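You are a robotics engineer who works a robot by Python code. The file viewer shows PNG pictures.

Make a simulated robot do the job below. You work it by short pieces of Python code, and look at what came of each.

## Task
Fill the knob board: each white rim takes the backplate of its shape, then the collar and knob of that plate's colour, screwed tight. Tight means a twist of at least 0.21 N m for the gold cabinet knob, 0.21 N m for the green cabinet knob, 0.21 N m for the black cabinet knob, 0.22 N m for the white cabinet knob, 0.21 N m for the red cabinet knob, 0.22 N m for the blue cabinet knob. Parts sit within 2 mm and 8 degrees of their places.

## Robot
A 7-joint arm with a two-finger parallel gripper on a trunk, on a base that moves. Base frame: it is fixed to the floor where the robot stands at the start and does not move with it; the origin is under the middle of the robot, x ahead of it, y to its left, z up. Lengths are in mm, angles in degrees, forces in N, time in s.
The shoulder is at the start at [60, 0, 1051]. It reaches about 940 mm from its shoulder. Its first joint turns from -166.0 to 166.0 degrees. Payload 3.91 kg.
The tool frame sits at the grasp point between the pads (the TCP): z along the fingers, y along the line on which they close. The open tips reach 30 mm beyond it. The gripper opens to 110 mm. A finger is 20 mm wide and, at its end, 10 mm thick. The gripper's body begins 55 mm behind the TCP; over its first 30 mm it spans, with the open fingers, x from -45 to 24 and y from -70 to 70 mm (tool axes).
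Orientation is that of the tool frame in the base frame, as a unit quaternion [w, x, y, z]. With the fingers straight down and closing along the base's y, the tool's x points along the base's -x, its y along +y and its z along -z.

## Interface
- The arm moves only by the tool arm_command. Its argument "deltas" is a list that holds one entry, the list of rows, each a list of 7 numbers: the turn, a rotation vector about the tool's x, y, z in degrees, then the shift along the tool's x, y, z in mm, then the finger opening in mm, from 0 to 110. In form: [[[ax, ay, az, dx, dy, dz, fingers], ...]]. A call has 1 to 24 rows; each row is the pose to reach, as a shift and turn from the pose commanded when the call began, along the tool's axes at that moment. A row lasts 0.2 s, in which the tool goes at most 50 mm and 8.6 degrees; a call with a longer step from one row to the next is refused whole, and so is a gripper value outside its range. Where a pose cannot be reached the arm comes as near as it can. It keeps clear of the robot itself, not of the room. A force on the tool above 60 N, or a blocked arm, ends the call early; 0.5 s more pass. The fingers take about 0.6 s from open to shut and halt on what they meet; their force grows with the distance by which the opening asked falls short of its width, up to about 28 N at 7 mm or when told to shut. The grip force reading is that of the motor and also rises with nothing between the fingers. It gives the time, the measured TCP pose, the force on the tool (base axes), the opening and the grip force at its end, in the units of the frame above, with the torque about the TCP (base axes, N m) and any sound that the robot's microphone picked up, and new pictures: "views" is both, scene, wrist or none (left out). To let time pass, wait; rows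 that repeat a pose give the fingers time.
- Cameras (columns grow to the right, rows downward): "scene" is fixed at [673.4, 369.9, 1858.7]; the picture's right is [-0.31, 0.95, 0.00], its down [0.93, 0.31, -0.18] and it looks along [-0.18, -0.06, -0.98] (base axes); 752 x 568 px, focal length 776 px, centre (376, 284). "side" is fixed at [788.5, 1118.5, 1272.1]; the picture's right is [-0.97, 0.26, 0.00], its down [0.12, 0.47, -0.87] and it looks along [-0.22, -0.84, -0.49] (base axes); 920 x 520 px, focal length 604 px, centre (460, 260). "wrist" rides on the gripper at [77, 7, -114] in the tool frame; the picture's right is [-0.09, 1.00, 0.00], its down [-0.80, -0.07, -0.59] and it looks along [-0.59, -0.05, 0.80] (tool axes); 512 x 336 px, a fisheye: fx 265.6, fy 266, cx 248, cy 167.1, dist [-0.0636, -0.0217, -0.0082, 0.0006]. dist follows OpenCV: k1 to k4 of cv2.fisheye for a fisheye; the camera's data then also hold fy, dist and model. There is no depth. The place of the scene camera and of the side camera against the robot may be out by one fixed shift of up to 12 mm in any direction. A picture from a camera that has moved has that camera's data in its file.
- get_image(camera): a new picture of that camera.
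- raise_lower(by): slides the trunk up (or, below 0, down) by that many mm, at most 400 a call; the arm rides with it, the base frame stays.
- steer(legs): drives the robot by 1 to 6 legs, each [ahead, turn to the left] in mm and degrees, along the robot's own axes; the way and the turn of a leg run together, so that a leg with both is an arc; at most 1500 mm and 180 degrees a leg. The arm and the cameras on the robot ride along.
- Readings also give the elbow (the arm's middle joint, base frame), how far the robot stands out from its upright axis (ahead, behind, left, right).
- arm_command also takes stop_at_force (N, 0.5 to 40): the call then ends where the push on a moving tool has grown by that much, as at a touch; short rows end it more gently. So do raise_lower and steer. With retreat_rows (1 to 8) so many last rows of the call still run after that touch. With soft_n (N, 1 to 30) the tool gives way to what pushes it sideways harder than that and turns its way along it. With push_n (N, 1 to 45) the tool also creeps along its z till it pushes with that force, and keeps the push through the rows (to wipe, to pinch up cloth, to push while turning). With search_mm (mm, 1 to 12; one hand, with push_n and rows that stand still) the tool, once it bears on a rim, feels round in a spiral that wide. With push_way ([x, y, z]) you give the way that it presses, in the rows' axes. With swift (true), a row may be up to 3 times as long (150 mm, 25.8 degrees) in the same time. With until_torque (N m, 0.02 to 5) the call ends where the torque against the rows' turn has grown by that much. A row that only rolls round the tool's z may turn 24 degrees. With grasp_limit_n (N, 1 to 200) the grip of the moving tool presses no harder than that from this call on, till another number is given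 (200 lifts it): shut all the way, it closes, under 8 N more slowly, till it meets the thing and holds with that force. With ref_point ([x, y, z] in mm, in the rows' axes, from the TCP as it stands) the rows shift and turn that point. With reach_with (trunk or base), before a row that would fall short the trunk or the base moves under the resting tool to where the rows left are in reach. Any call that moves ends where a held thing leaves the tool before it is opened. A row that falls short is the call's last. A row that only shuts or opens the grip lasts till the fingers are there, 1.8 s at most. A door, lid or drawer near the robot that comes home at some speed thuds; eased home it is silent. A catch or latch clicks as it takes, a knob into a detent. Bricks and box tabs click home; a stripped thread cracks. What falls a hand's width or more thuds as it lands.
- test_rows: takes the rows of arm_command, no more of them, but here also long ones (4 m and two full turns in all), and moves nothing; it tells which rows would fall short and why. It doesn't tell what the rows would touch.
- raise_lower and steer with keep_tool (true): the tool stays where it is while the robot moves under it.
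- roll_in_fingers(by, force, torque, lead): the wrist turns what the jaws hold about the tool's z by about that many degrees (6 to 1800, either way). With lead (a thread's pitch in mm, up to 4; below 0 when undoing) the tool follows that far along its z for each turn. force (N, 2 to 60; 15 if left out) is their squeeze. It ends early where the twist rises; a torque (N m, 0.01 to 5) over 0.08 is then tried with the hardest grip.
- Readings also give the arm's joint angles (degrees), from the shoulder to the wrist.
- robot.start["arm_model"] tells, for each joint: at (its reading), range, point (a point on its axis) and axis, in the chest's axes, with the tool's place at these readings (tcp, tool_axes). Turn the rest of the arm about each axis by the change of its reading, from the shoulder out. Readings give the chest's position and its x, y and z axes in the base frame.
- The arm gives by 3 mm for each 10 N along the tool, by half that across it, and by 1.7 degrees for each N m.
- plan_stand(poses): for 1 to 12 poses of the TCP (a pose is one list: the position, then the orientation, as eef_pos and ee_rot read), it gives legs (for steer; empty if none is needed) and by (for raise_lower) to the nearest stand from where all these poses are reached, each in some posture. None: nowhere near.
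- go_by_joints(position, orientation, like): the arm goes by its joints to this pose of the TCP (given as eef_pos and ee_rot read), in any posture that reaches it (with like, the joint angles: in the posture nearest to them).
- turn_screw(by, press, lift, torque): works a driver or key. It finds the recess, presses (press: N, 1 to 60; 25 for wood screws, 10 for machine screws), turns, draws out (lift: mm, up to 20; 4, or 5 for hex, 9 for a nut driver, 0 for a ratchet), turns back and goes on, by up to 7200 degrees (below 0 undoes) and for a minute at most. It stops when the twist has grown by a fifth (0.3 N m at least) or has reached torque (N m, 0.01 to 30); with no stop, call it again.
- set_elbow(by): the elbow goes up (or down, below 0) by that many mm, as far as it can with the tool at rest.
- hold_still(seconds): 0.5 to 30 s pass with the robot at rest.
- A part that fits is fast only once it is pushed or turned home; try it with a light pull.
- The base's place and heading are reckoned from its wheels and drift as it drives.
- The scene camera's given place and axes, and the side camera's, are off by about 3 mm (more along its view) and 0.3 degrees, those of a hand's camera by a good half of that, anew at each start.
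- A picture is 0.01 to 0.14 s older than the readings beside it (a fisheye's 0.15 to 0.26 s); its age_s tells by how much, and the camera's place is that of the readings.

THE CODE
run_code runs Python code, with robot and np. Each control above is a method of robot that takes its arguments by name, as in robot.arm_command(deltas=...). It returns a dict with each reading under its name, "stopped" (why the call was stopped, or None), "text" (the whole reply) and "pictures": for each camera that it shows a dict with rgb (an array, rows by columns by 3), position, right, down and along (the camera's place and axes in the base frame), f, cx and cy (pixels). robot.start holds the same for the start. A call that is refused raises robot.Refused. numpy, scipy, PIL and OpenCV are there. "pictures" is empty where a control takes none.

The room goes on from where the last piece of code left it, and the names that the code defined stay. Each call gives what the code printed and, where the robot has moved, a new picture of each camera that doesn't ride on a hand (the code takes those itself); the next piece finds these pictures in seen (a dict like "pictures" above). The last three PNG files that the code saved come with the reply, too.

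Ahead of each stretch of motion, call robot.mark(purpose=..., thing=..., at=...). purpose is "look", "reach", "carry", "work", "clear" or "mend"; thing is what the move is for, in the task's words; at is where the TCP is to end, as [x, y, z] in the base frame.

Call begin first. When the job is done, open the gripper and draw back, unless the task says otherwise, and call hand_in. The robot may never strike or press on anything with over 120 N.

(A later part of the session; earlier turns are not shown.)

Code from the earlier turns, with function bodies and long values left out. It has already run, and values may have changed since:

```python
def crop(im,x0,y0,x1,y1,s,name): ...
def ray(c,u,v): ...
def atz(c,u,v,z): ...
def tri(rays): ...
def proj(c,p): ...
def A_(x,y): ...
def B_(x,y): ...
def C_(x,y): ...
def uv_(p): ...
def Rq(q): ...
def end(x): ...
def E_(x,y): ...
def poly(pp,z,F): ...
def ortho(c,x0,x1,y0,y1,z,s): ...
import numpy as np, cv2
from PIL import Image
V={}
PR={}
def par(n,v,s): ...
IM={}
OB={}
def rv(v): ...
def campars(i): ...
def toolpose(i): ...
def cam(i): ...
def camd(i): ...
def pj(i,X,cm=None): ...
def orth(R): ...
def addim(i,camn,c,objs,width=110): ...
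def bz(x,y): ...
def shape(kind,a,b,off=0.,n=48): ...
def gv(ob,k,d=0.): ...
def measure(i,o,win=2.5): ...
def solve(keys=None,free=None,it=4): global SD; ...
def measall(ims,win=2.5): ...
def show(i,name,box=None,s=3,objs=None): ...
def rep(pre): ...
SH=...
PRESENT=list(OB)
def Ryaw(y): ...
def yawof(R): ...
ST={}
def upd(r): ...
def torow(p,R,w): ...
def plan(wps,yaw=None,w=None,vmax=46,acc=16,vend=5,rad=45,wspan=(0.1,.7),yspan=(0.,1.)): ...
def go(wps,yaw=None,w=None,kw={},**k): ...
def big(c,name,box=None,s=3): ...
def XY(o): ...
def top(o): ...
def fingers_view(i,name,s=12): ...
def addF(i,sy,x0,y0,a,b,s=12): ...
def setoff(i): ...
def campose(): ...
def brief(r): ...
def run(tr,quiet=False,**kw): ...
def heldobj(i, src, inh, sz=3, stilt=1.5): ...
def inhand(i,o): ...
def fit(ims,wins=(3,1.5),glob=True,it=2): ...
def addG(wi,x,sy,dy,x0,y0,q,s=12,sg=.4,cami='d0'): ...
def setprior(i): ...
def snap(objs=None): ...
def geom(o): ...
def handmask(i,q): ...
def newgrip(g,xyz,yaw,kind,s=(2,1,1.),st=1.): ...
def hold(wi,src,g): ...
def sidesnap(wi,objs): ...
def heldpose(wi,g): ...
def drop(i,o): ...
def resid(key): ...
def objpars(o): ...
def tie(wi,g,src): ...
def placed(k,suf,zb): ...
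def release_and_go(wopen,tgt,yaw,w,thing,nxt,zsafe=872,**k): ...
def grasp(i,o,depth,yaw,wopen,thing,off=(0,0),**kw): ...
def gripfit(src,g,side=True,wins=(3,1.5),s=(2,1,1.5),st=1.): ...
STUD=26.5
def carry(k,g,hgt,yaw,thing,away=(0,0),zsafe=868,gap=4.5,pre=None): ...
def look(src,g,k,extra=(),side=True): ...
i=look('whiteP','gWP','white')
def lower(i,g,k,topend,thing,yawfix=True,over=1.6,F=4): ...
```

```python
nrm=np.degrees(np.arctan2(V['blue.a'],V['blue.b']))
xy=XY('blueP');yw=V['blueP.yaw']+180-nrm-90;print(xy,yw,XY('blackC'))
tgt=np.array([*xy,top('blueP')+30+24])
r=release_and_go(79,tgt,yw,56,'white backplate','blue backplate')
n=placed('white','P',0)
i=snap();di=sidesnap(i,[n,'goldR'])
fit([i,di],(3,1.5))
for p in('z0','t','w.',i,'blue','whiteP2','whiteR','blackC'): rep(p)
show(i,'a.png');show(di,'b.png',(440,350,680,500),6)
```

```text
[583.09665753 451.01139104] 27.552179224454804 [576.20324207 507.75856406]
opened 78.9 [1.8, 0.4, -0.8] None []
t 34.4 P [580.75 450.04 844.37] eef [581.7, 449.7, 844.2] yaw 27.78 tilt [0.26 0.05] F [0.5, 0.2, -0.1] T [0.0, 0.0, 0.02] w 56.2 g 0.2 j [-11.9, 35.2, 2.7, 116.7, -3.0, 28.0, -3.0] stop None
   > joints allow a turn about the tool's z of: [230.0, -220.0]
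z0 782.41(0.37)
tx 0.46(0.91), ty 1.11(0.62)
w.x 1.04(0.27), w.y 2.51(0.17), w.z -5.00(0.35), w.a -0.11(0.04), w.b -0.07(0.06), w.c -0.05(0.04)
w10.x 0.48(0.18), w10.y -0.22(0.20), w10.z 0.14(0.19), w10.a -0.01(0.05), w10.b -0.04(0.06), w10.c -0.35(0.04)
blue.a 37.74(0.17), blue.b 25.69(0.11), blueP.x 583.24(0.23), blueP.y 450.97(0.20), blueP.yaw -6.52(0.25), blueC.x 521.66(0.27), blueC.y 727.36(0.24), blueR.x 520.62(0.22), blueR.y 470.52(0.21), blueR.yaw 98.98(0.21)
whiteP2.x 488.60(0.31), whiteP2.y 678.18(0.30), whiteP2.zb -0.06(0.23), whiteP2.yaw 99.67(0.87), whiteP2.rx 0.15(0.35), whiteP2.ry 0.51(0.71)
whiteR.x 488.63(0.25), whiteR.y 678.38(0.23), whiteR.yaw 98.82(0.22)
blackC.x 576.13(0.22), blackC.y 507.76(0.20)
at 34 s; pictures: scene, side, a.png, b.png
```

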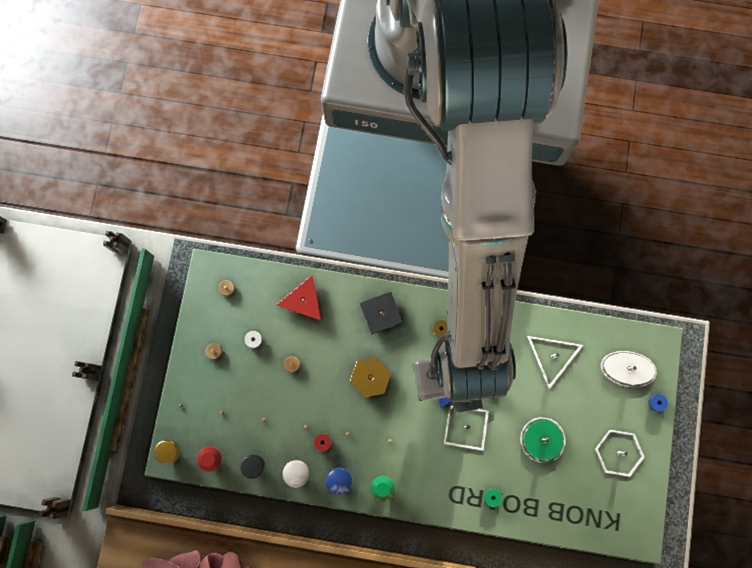

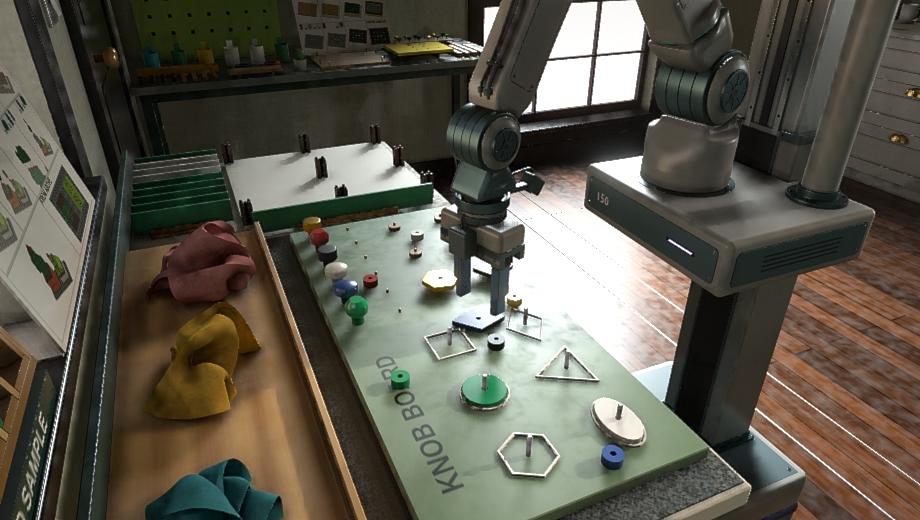

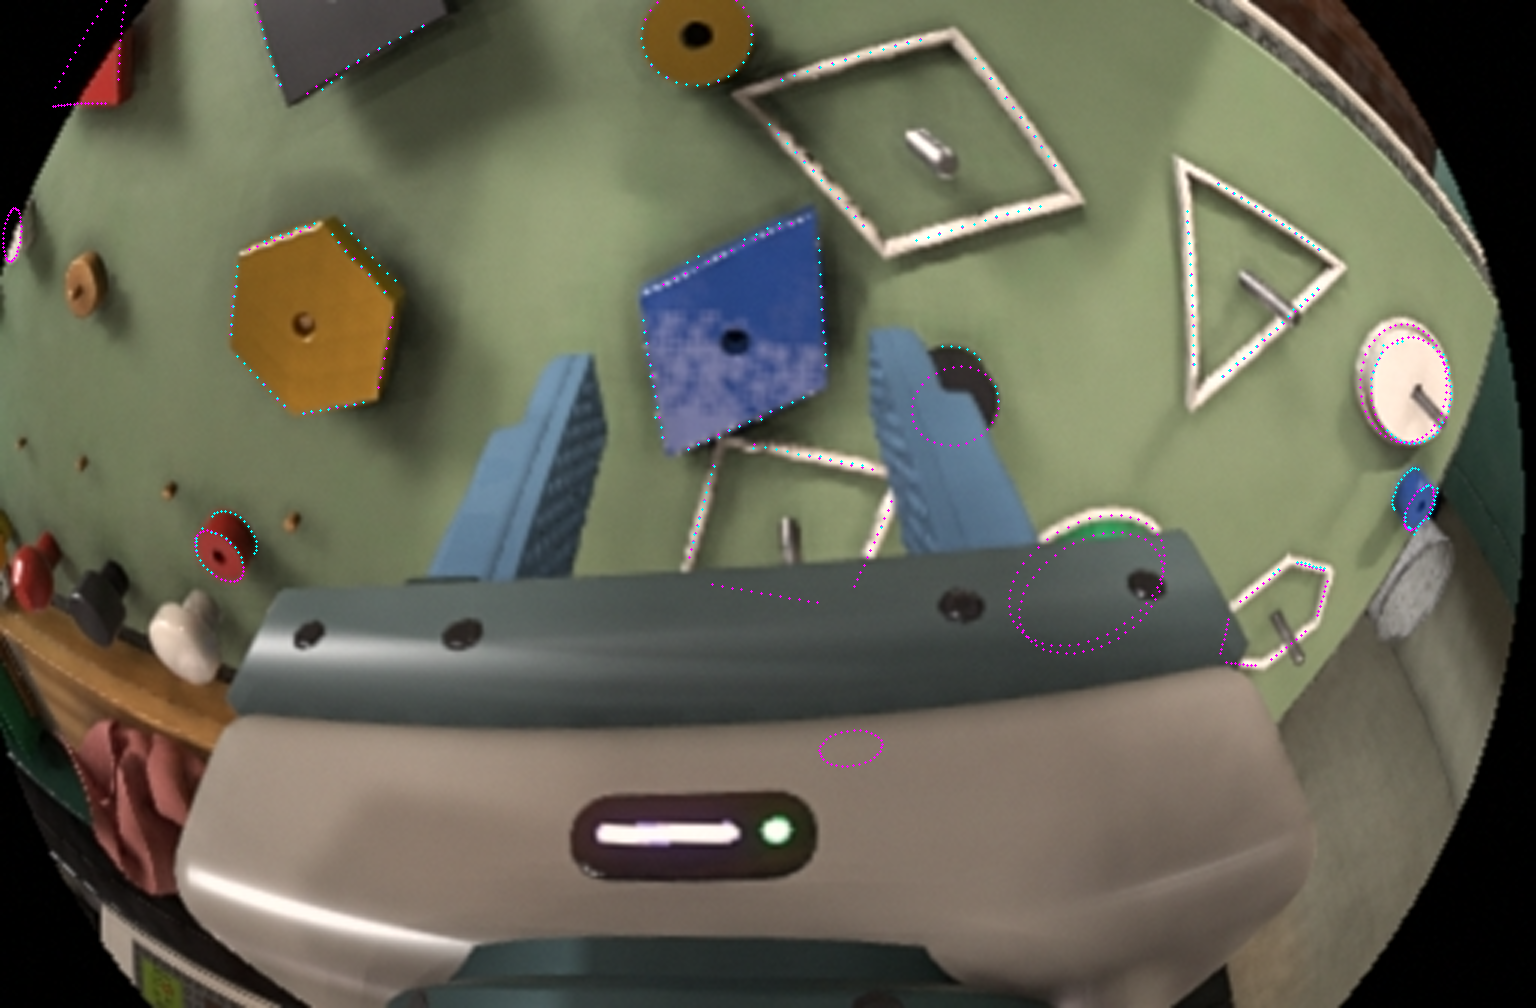

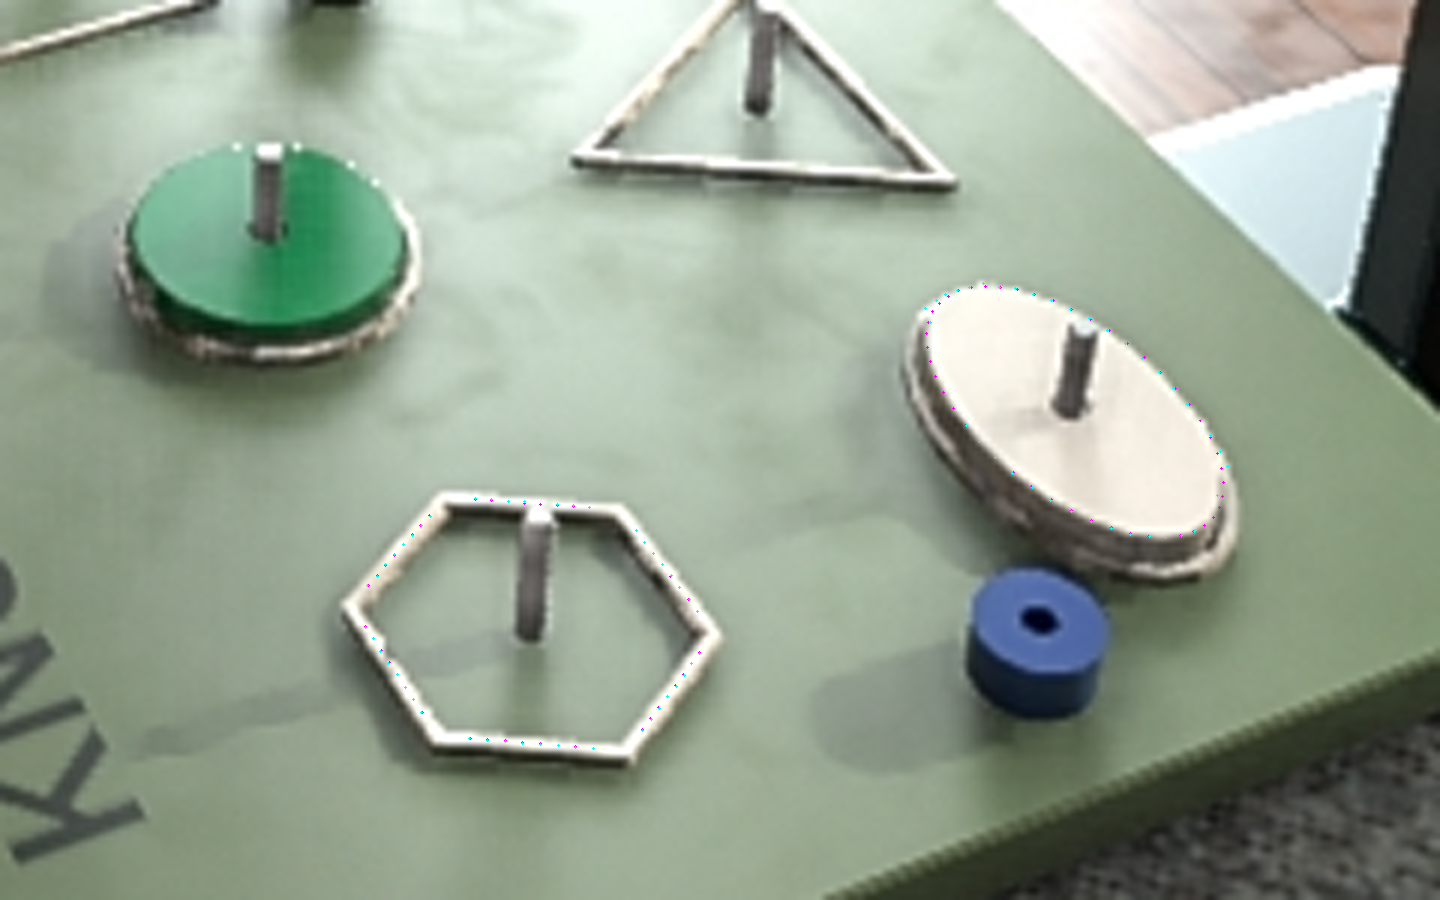

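```python
def setprior(i):
    d=(IM[i]['eef']-IM[i]['tp'])*.35
    for k,x in zip('xyz',d): PR[i+'.'+k]=(x,.45)
    for k in 'abc': PR[i+'.'+k]=(0,.18 if k=='c' else .1)
for j in IM:
    if IM[j]['cam']=='wrist': setprior(j)
solve(it=1)
r=grasp(i,'blueP',4.9,V['blueP.yaw']+180-nrm-90,52,'blue backplate')
i=gripfit('blueP','gBP')
show(i,'c.png',(160,60,340,190),7)
if r['stopped'] is None and 40.5<r['width']<44:
    y=V['blueR.yaw']-V['gBP.yaw'];y=(y+90)%180-90;print('yaw',y)
    r=carry('blue','gBP',V['pl.h'],y,'blue backplate')
    i=look('blueP','gBP','blue')
```

```text
target [582.8 451.2 814.8] 6
t 36.5 P [584.36 451.2  815.44] eef [584.0, 451.9, 814.4] yaw 27.77 tilt [-0.17 -0.1 ] F [0.4, -0.5, 0.3] T [0.0, 0.0, -0.01] w 42.1 g 27.8 j [-12.7, 39.3, 2.0, 115.9, -3.5, 24.8, -2.3] stop None
   > joints allow a turn about the tool's z of: [230.0, -220.0]
gBP.x 0.08(0.25), gBP.y 0.16(0.21), gBP.z 24.25(0.40), gBP.yaw -34.33(0.38), gBP.rx 0.01(0.72), gBP.ry 0.48(0.54)
w11.x -0.82(0.17), w11.y 0.27(0.18), w11.z -1.21(0.18), w11.a -0.00(0.05), w11.b 0.01(0.08), w11.c 0.00(0.06)
yaw -46.66420401117276
rows 17 target [520.7 470.5 845.2]
t 40.1 P [521.64 471.49 844.4 ] eef [519.3, 471.6, 844.5] yaw -46.57 tilt [-0.16  0.09] F [-1.0, -0.4, -1.0] T [-0.03, 0.03, 0.01] w 42.1 g 27.7 j [-32.7, 32.1, -14.5, 125.6, 18.4, 24.4, 58.1] stop None
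   > joints allow a turn about the tool's z of: [160.0, -310.0]
gBP.x 0.11(0.21), gBP.y 0.11(0.17), gBP.z 24.38(0.37), gBP.yaw -34.11(0.27), gBP.rx -0.27(0.59), gBP.ry 0.69(0.40)
w12.x -1.71(0.20), w12.y -0.61(0.24), w12.z 0.70(0.27), w12.a -0.02(0.09), w12.b -0.09(0.08), w12.c -0.18(0.08)
blueR.x 520.95(0.20), blueR.y 470.69(0.18), blueR.yaw 98.96(0.16)
w.x 0.94(0.26), w.y 2.52(0.18), w.z -4.74(0.34), w.a -0.12(0.04), w.b -0.09(0.07), w.c -0.00(0.06)
to stud [ 1.01 -0.27] top over board 38.4 yaw err 179.82
at 40 s; pictures: scene, side, c.png, a.png, b.png
```

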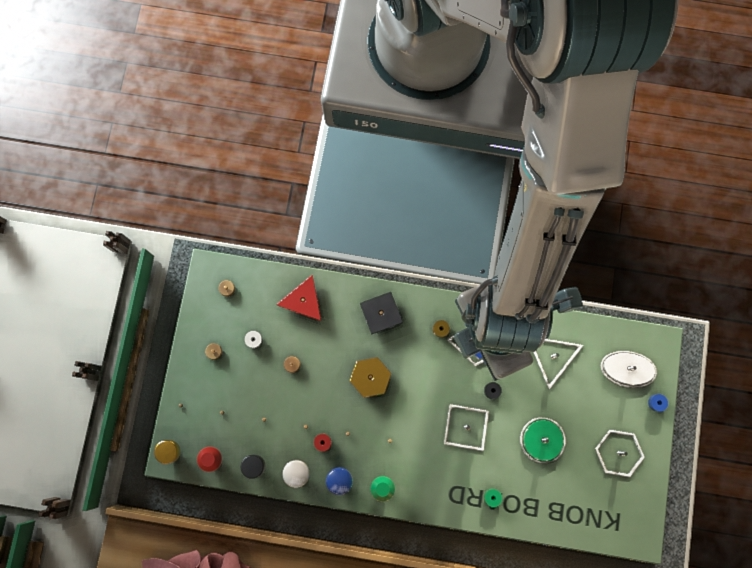

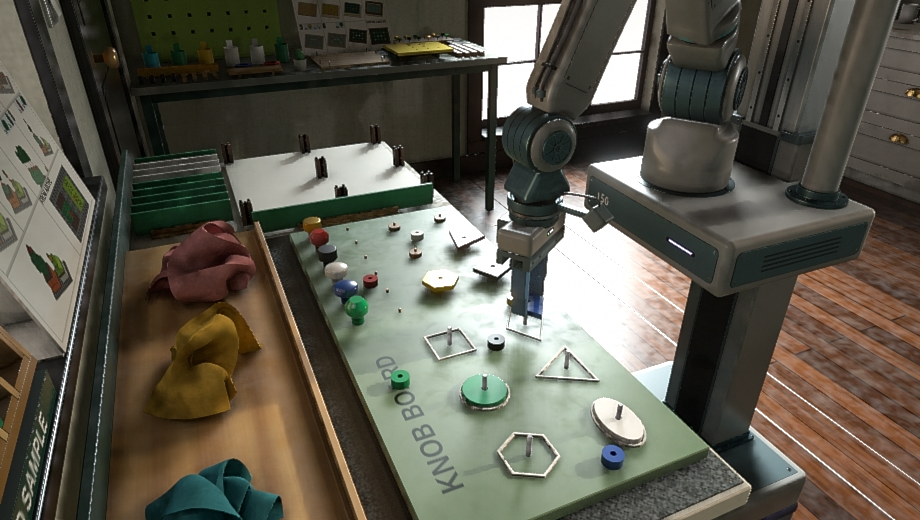

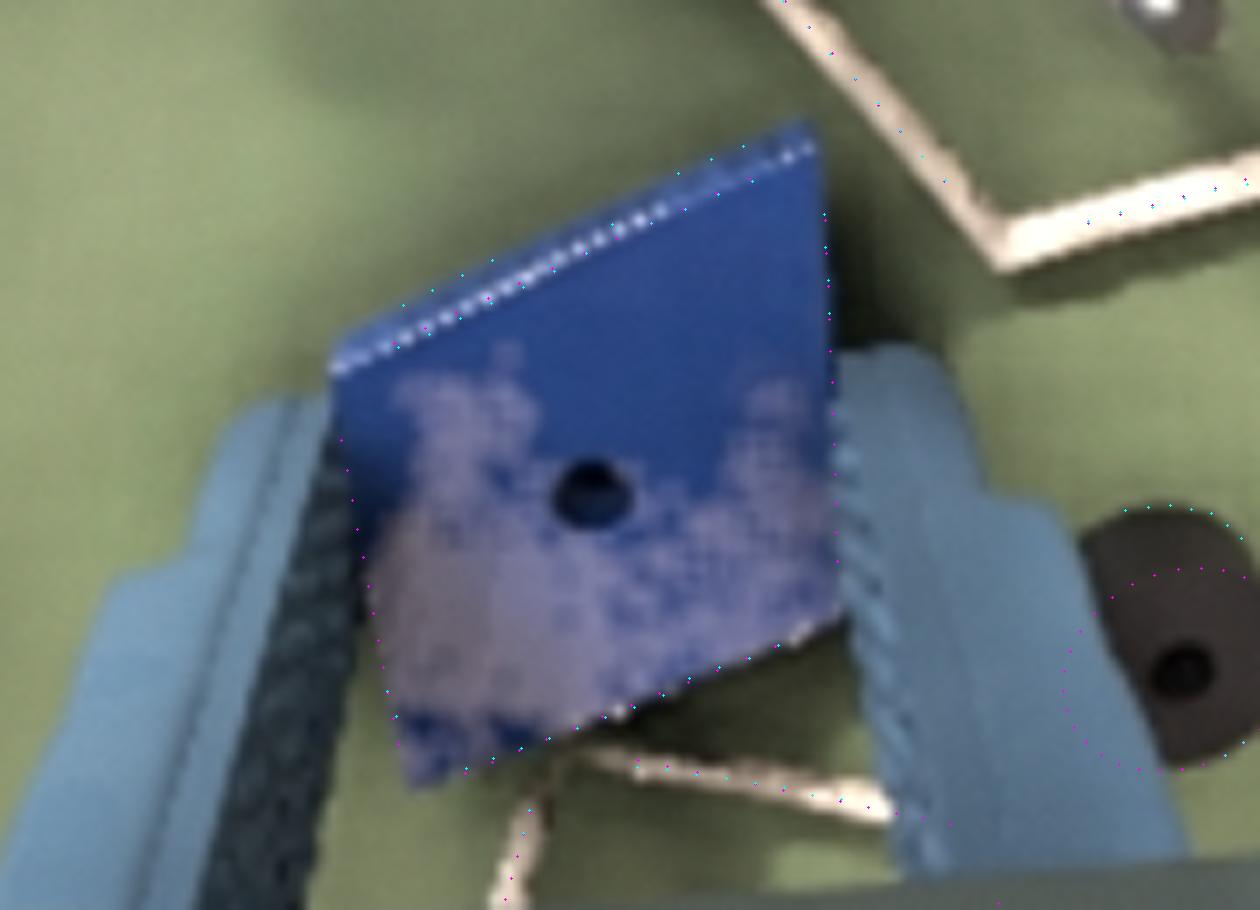

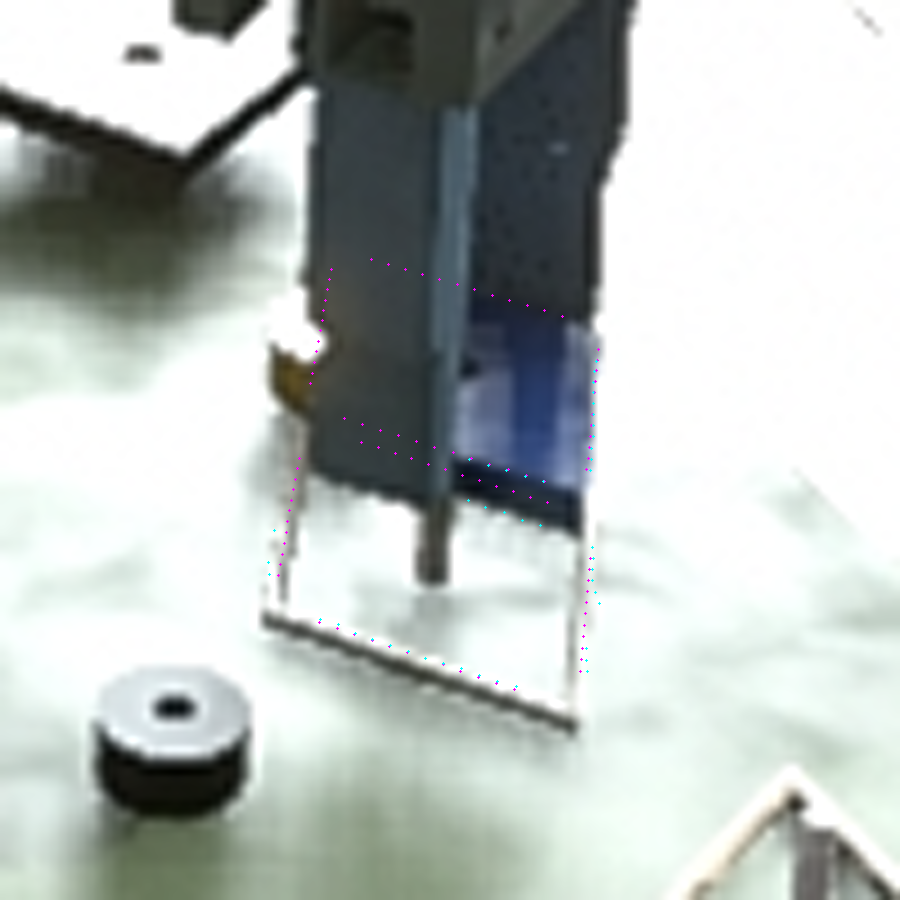

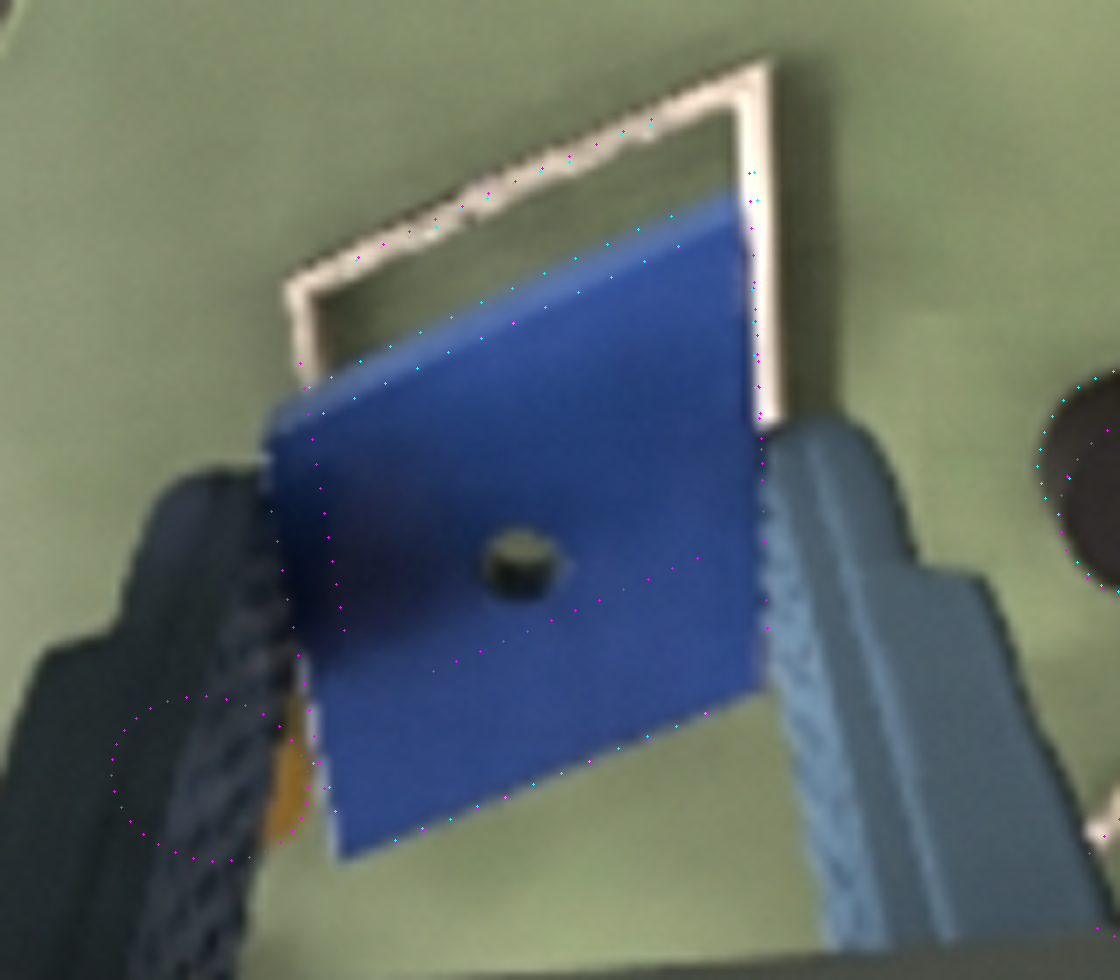

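```python
def setprior(i):
    d=(IM[i]['eef']-IM[i]['tp'])*.5
    for k,x in zip('xyz',d): PR[i+'.'+k]=(x,.5)
    for k in 'abc': PR[i+'.'+k]=(0,.18 if k=='c' else .12)
for j in IM:
    if IM[j]['cam']=='wrist': setprior(j)
drop('d12','blueR');drop('d0','blueR')
_fit=fit
def sync(i):
    tp,tR=toolpose(i);ST['p']=tp.copy();ST['R']=tR.copy();ST['yaw']+=(yawof(tR)-ST['yaw']+180)%360-180
def fit(ims,wins=(3,1.5),it=2):
    _fit(ims,wins,it=it)
    if IM[ims[0]]['c'] is ST['c']: sync(ims[0])
fit([i],(1.5,))
print(XY('blueR')-heldpose(i,'gBP')[0][:2])
r=lower(i,'gBP','blue',max(V['pl.h'],3+30-V['gBP.z']),'blue backplate')
big(ST['c'],'a.png',(170,50,330,190),7)
```

```text
[ 1.17482743 -0.215804  ]
t 41.4 P [520.9 470.7 842.5] eef [521.2, 469.2, 843.2] yaw -46.95 tilt [0.1  0.11] F [-0.4, -0.3, 0.7] T [-0.02, 0.0, -0.02] w 42.1 g 28.2 j [-32.0, 32.4, -14.0, 125.5, 18.9, 24.2, 57.7] stop stopped in row 4: the force on the tool changed by as much as was asked; the commanded pose now lies on the row's line, as far along as the tool got
   > joints allow a turn about the tool's z of: [160.0, -310.0]
   > stopped in row 4: the force on the tool changed by as much as was asked; the commanded pose now lies on the row's line, as far along as the tool got
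went down 2.6 of 29.9
at 41 s; pictures: scene, side, a.png
```

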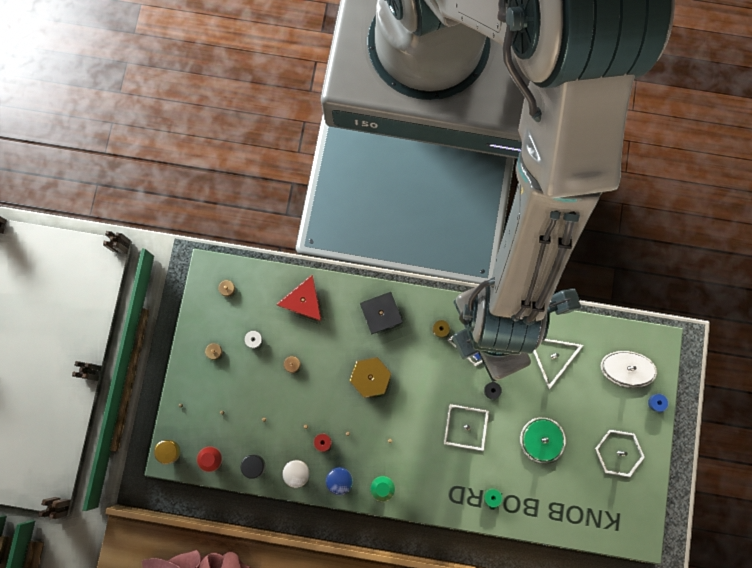

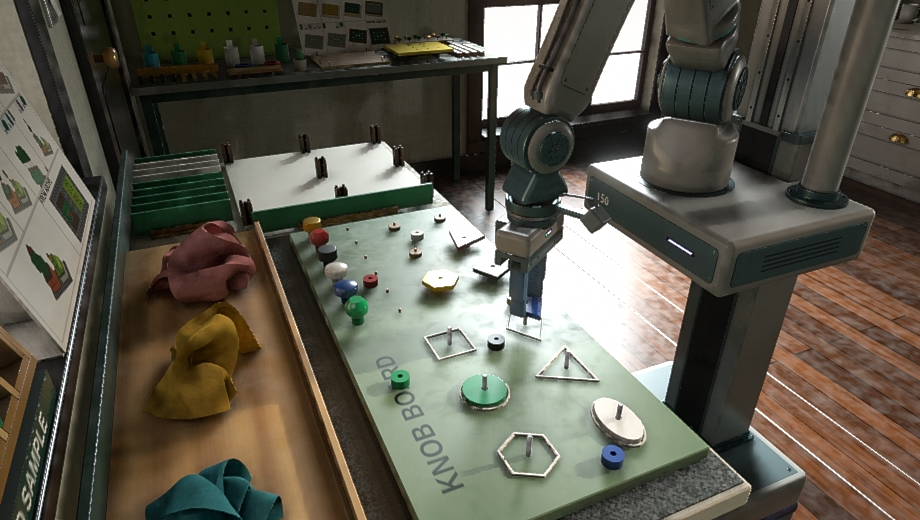

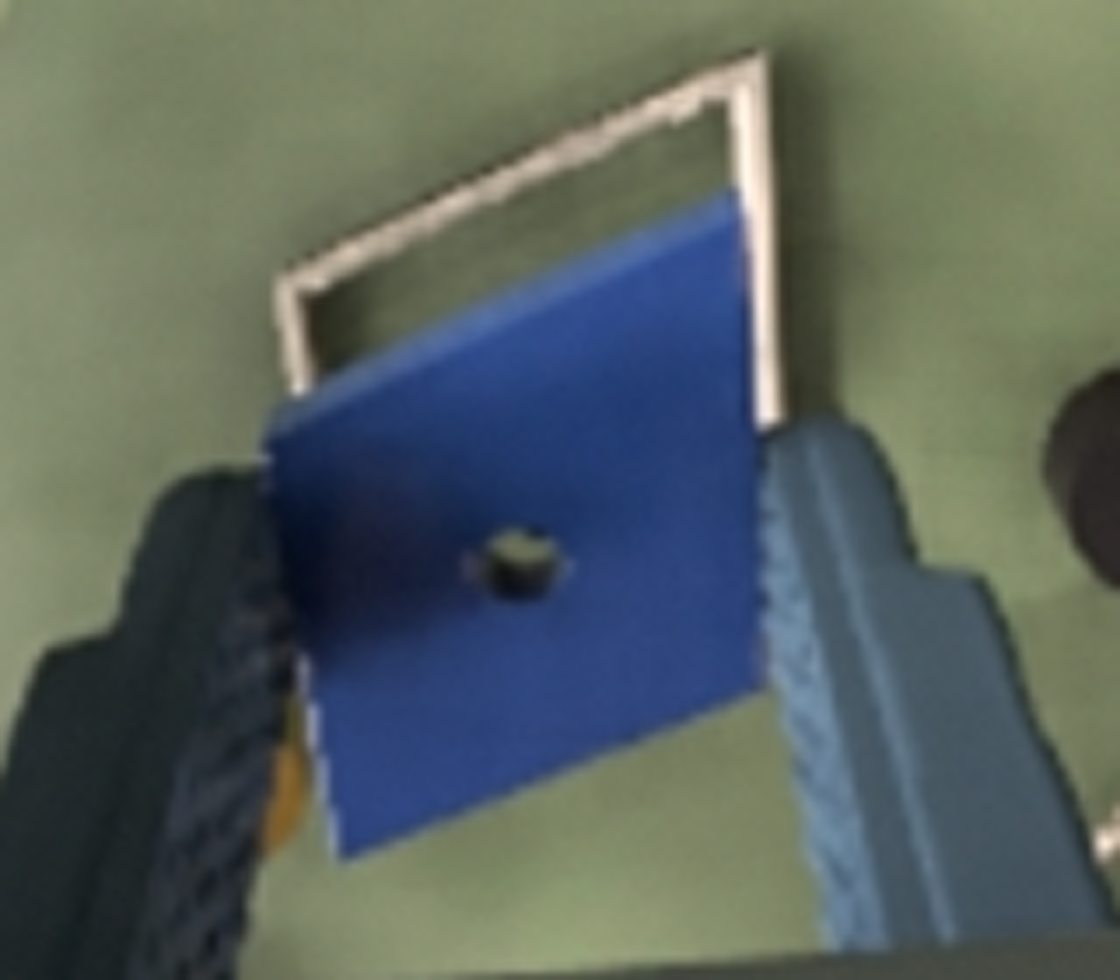

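```python
i=look('blueP','gBP','blue',side=False)
print(toolpose(i)[1].T@np.r_[XY('blueR')-heldpose(i,'gBP')[0][:2],0])
# holes and studs against the model
def showpts(i,X,box,s,gam=.7):
    x0,y0,x1,y1=box;c=cv2.resize(IM[i]['c']['rgb'][y0:y1,x0:x1],None,fx=s,fy=s,interpolation=cv2.INTER_CUBIC);c=(255*(c/255.)**gam).astype(np.uint8)
    for P_,col in X:
        for q in pj(i,P_): cv2.circle(c,(int((q[0]-x0+.5)*s),int((q[1]-y0+.5)*s)),1,col,-1)
    return c
def ring(c,r,n=24): t=np.arange(n)*2*np.pi/n;return np.array(c)+np.c_[r*np.cos(t),r*np.sin(t),0*t]
def studview(i,k,h=27.5,s=14,half=22):
    c=XY(k+'R');z=bz(*c);q=pj(i,np.r_[c,z+14])[0].round().astype(int);q=np.maximum(q,half)
    return showpts(i,[(ring([*c,z],3),(255,0,0)),(ring([*c,z+h],3),(255,0,255))],(q[0]-half,q[1]-half,q[0]+half,q[1]+half),s)
hp=heldpose(i,'gBP')[0];q=pj(i,hp)[0].round().astype(int)
a=showpts(i,[(ring(hp,3.45),(255,0,0)),(ring(hp-[0,0,7.5],3.45),(255,255,0))],(q[0]-22,q[1]-22,q[0]+22,q[1]+22),14)
Image.fromarray(np.vstack([np.hstack([a,studview('w10','blue')]),np.hstack([studview('w10','red'),studview('w4','black')])])).save('a.png')
Image.fromarray(np.vstack([np.hstack([studview('d0','blue'),studview('d0','black')]),np.hstack([studview('d10','gold'),studview('w7','red')])])).save('c.png')
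```

```text
gBP.x 0.10(0.21), gBP.y 0.11(0.16), gBP.z 24.43(0.38), gBP.yaw -34.04(0.24), gBP.rx -0.28(0.55), gBP.ry 0.69(0.37)
w13.x 0.02(0.21), w13.y -1.08(0.24), w13.z -0.06(0.30), w13.a -0.06(0.10), w13.b 0.05(0.09), w13.c -0.08(0.08)
blueR.x 521.02(0.20), blueR.y 470.69(0.19), blueR.yaw 98.93(0.16)
w.x 0.94(0.26), w.y 2.57(0.18), w.z -4.66(0.34), w.a -0.10(0.05), w.b -0.11(0.07), w.c -0.01(0.06)
to stud [0.15 0.91] top over board 35.8 yaw err 179.99
[5.66846232e-01 7.33348801e-01 3.03980776e-04]
at 41 s; pictures: b.png, a.png, c.png
```

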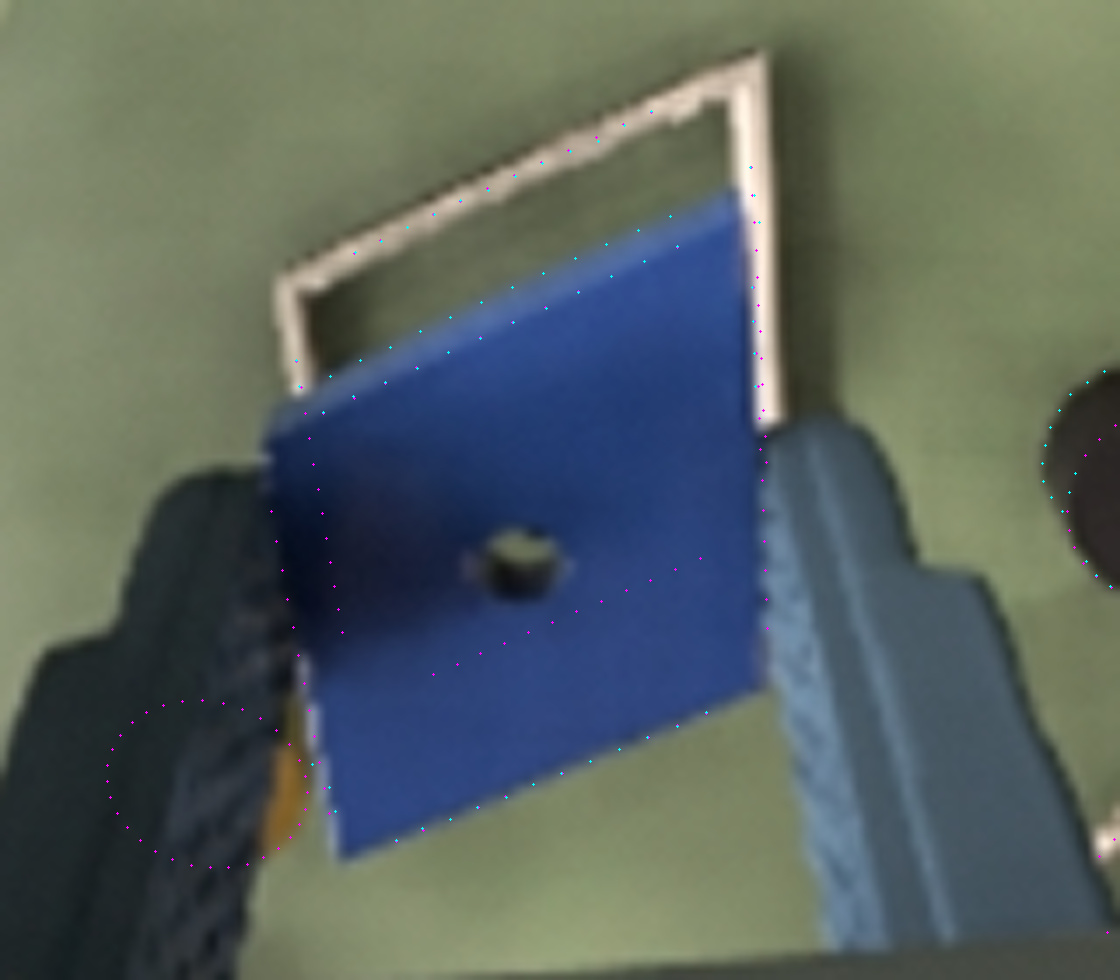

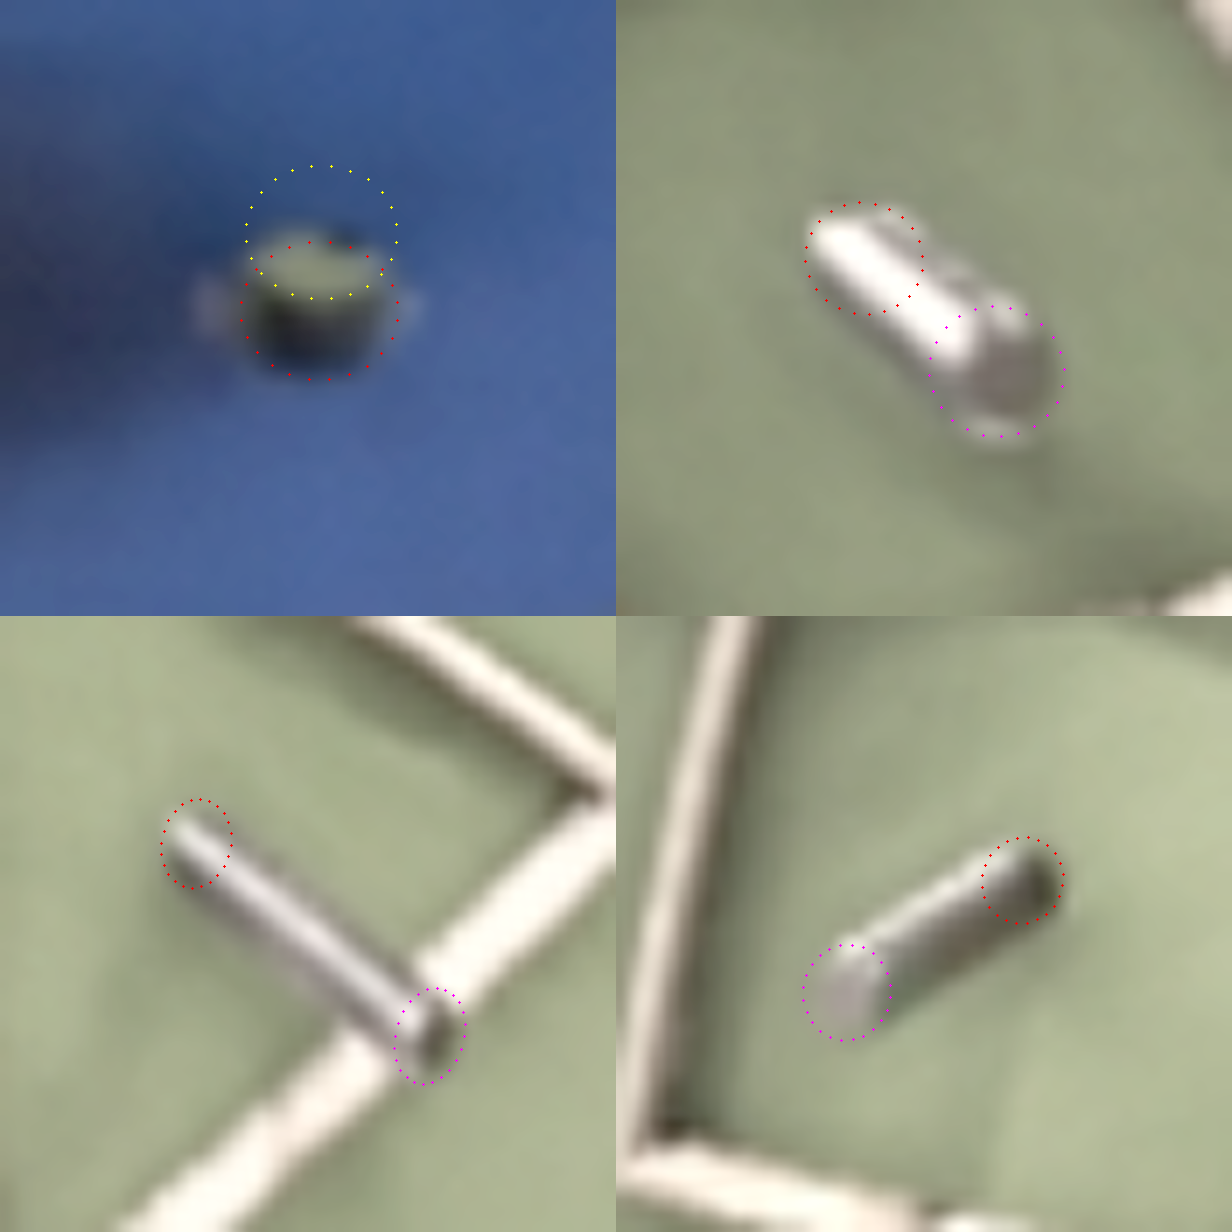

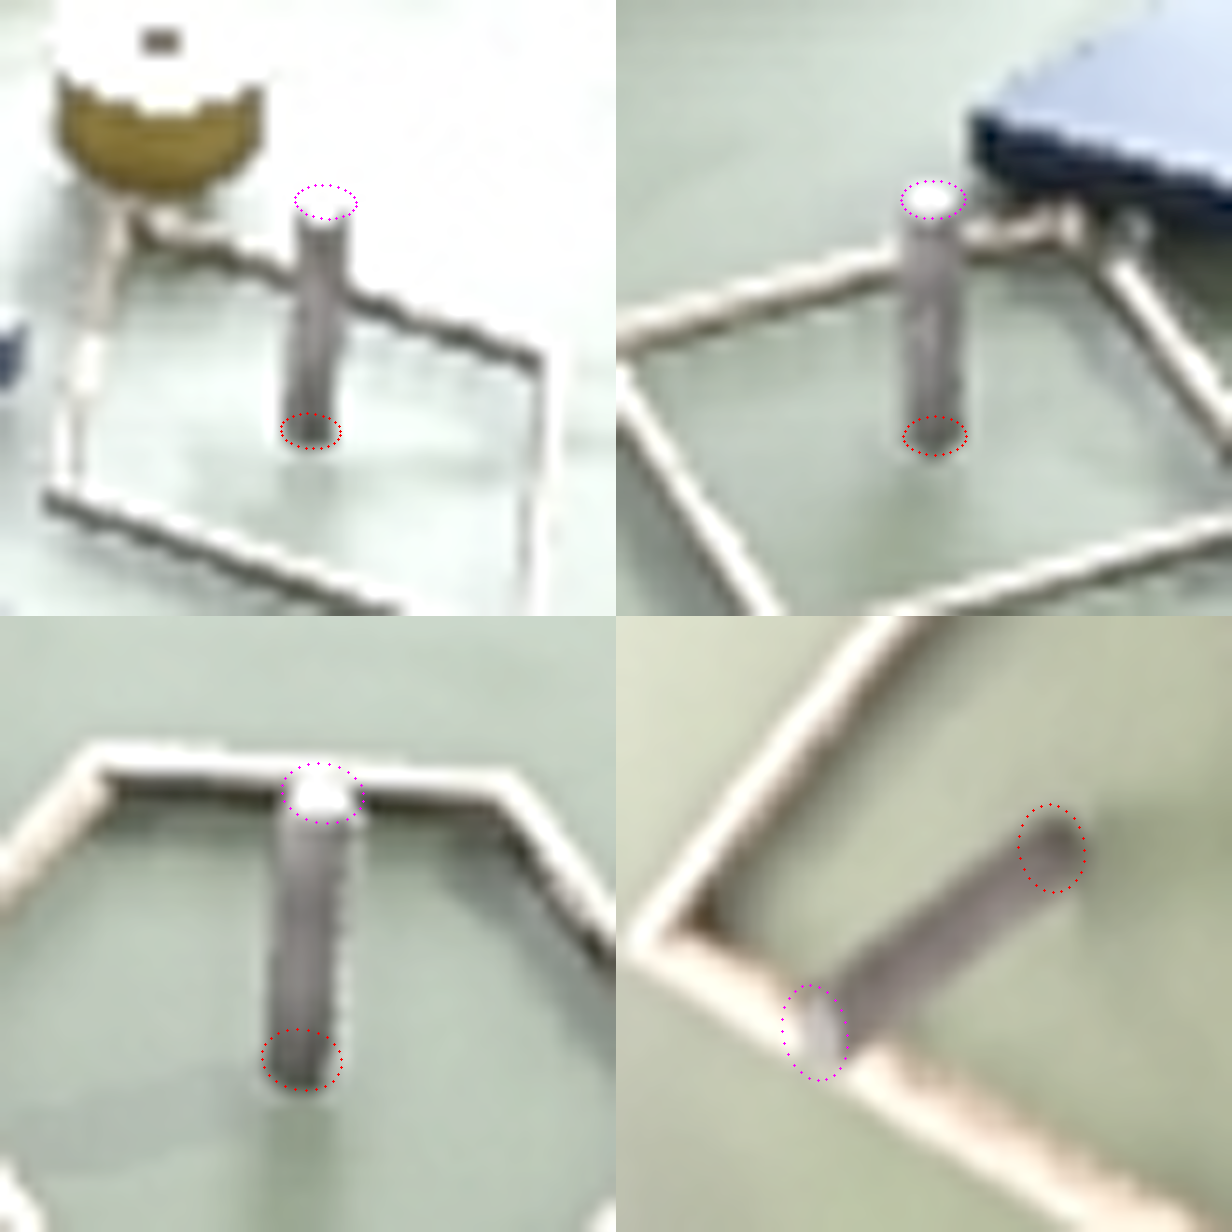

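```python
STUD=27.8
def lower(i,g,k,topend,thing,yawfix=True,over=2.5,F=9,extra=(0,0),purpose='carry',zs0=(1.2,2.6,4.2,6,8.5)):
    hp,hy=heldpose(i,g);c=XY(k+'R')
    p0=ST['p']+np.r_[c-hp[:2],0]+ST['R']@np.array([extra[0],extra[1],0]);y=ST['yaw']
    if yawfix:
        per={'tri':120,'sq':90,'hex':60}.get(SH[k][0],180);y+=(V[k+'R.yaw']-hy+per/2)%per-per/2
    D=hp[2]-bz(*c)-topend
    robot.mark(purpose=purpose,thing=thing,at=[round(p0[0]),round(p0[1]),round(p0[2]-D)])
    zs=list(zs0)
    while zs[-1]<D-7: zs.append(min(zs[-1]+5,D-4))
    zs+=[z for z in(D-2,D-.4,D+over/2,D+over) if z>zs[-1]+.5]
    z0=ST['p'][2]
    r=run([(p0-[0,0,z],y,0) for z in zs],stop_at_force=F)
    ST['down']=(z0-ST['p'][2],D);print('went down %.1f of %.1f'%ST['down'])
    return r
r=lower(i,'gBP','blue',max(V['pl.h'],3+30-V['gBP.z']),'blue backplate',extra=(.4,.2),purpose='mend',zs0=(-.3,.8,2.2,4,7))
big(ST['c'],'a.png',(170,50,330,190),7)
```

```text
t 44.6 P [522.18 470.95 815.96] eef [521.6, 472.0, 815.2] yaw -46.92 tilt [0.16 0.08] F [0.2, 0.6, 0.4] T [0.01, -0.04, 0.0] w 42.1 g 28.0 j [-30.2, 36.2, -11.7, 125.1, 20.6, 20.5, 56.3] stop stopped in row 12: the force on the tool changed by as much as was asked; the commanded pose now lies on the row's line, as far along as the tool got
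   > joints allow a turn about the tool's z of: [160.0, -310.0]
   > stopped in row 12: the force on the tool changed by as much as was asked; the commanded pose now lies on the row's line, as far along as the tool got
went down 26.5 of 27.2
at 45 s; pictures: scene, side, a.png
```

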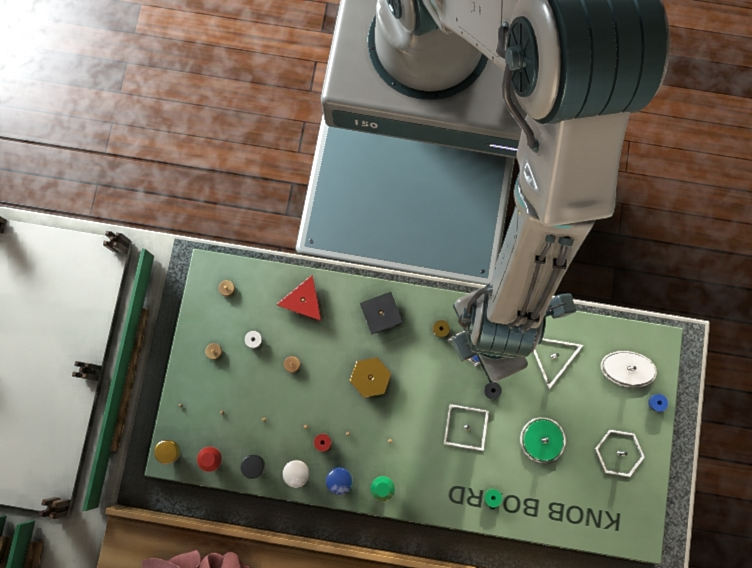

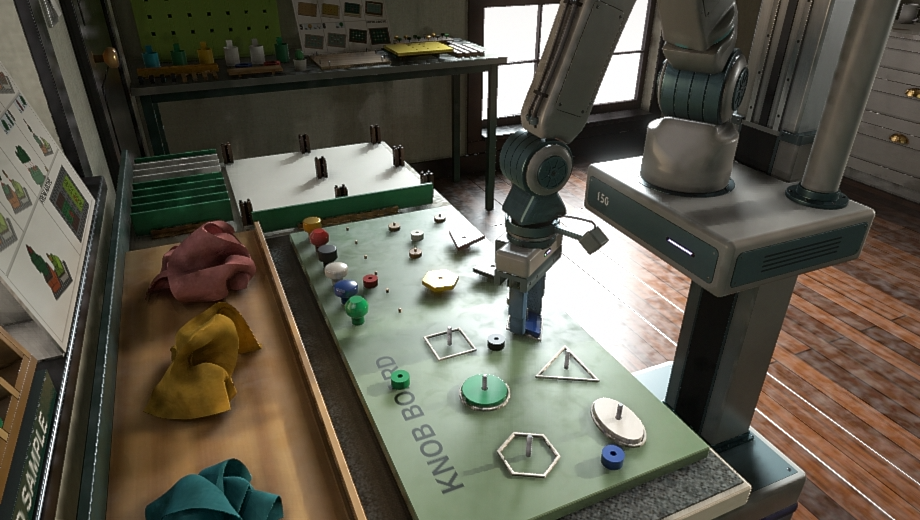

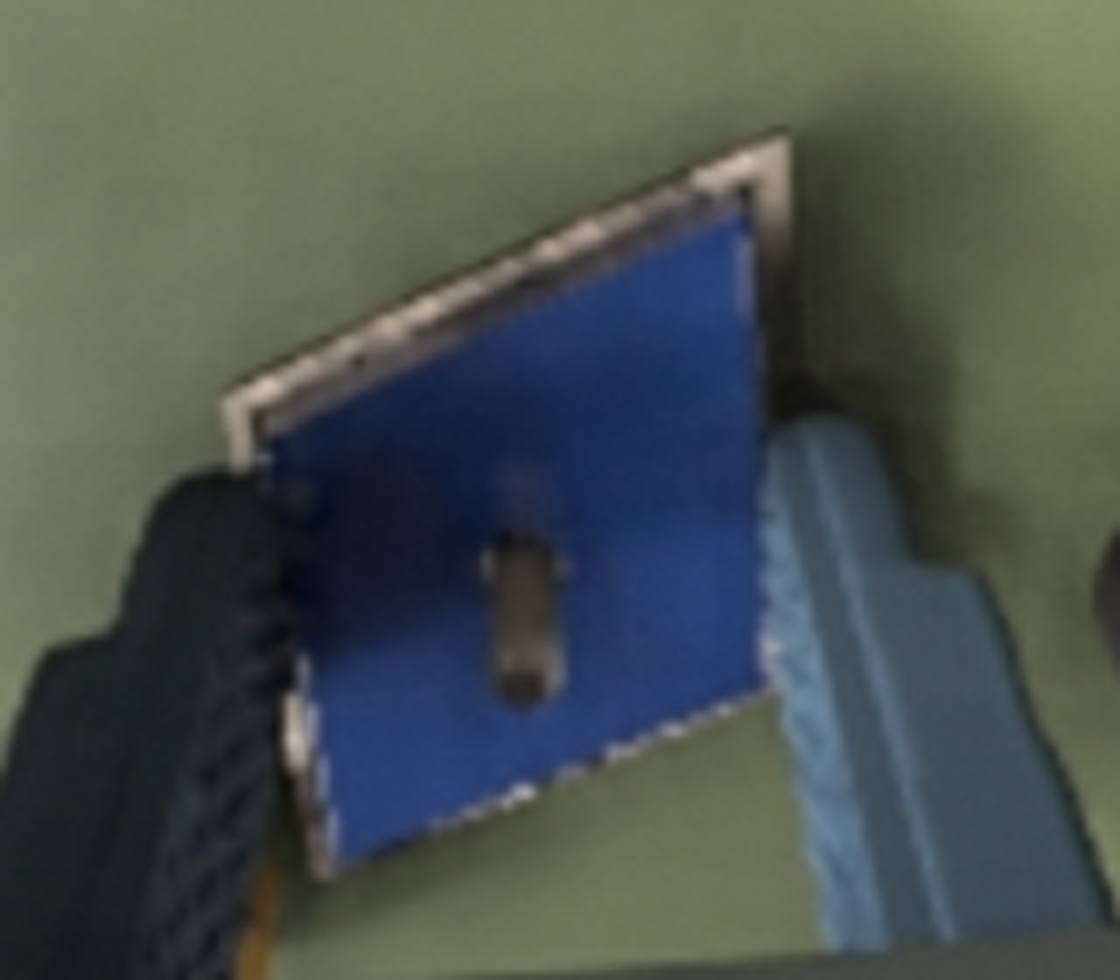

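```python
def syncavg():
    ST['p']=(ST['p']+ST['eef'])/2
syncavg()
xy=XY('blackP');yw=V['blackP.yaw']-45-90;print(xy,yw)
tgt=np.array([*xy,top('blackP')+30+22])
r=release_and_go(52,tgt,yw,60,'blue backplate','black backplate')
n=placed('blue','P',0)
i=snap();di=sidesnap(i,[n])
fit([i,di],(3,1.5))
for p in('z0','t','w.',i,'black','blueP2','blueR'): rep(p)
show(i,'a.png');show(di,'b.png',(420,260,600,400),7)
```

```text
[522.63213678 329.63199194] -50.802760412817705
opened 51.9 [-0.2, -0.4, 0.0] None []
t 47.1 P [522.75 328.29 850.3 ] eef [521.5, 328.3, 848.5] yaw -50.70 tilt [-0.   -0.26] F [-0.3, 0.3, 0.5] T [0.0, 0.01, 0.03] w 60.0 g 0.0 j [-12.3, 27.8, -14.3, 133.6, 19.8, 20.2, 39.7] stop None
   > joints allow a turn about the tool's z of: [180.0, -290.0]
z0 782.07(0.35)
tx 0.45(0.90), ty 1.18(0.63)
w.x 0.88(0.25), w.y 2.51(0.18), w.z -4.71(0.33), w.a -0.12(0.04), w.b -0.09(0.07), w.c -0.00(0.06)
w14.x -0.86(0.25), w14.y 0.02(0.26), w14.z 0.18(0.31), w14.a 0.15(0.09), w14.b -0.04(0.10), w14.c -0.07(0.08)
black.a 32.78(0.07), black.b 0.00(0.00), blackP.x 522.83(0.23), blackP.y 329.75(0.24), blackP.yaw 83.92(0.41), blackC.x 576.41(0.19), blackC.y 507.90(0.18), blackR.x 634.66(0.20), blackR.y 488.14(0.18), blackR.yaw 53.67(0.20)
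blueP2.x 520.94(0.35), blueP2.y 470.65(0.62), blueP2.zb 0.03(0.60), blueP2.yaw 98.46(0.69), blueP2.rx -1.12(0.89), blueP2.ry 1.72(1.42)
blueR.x 521.04(0.19), blueR.y 470.68(0.18), blueR.yaw 98.93(0.16)
at 47 s; pictures: scene, side, a.png, b.png
```

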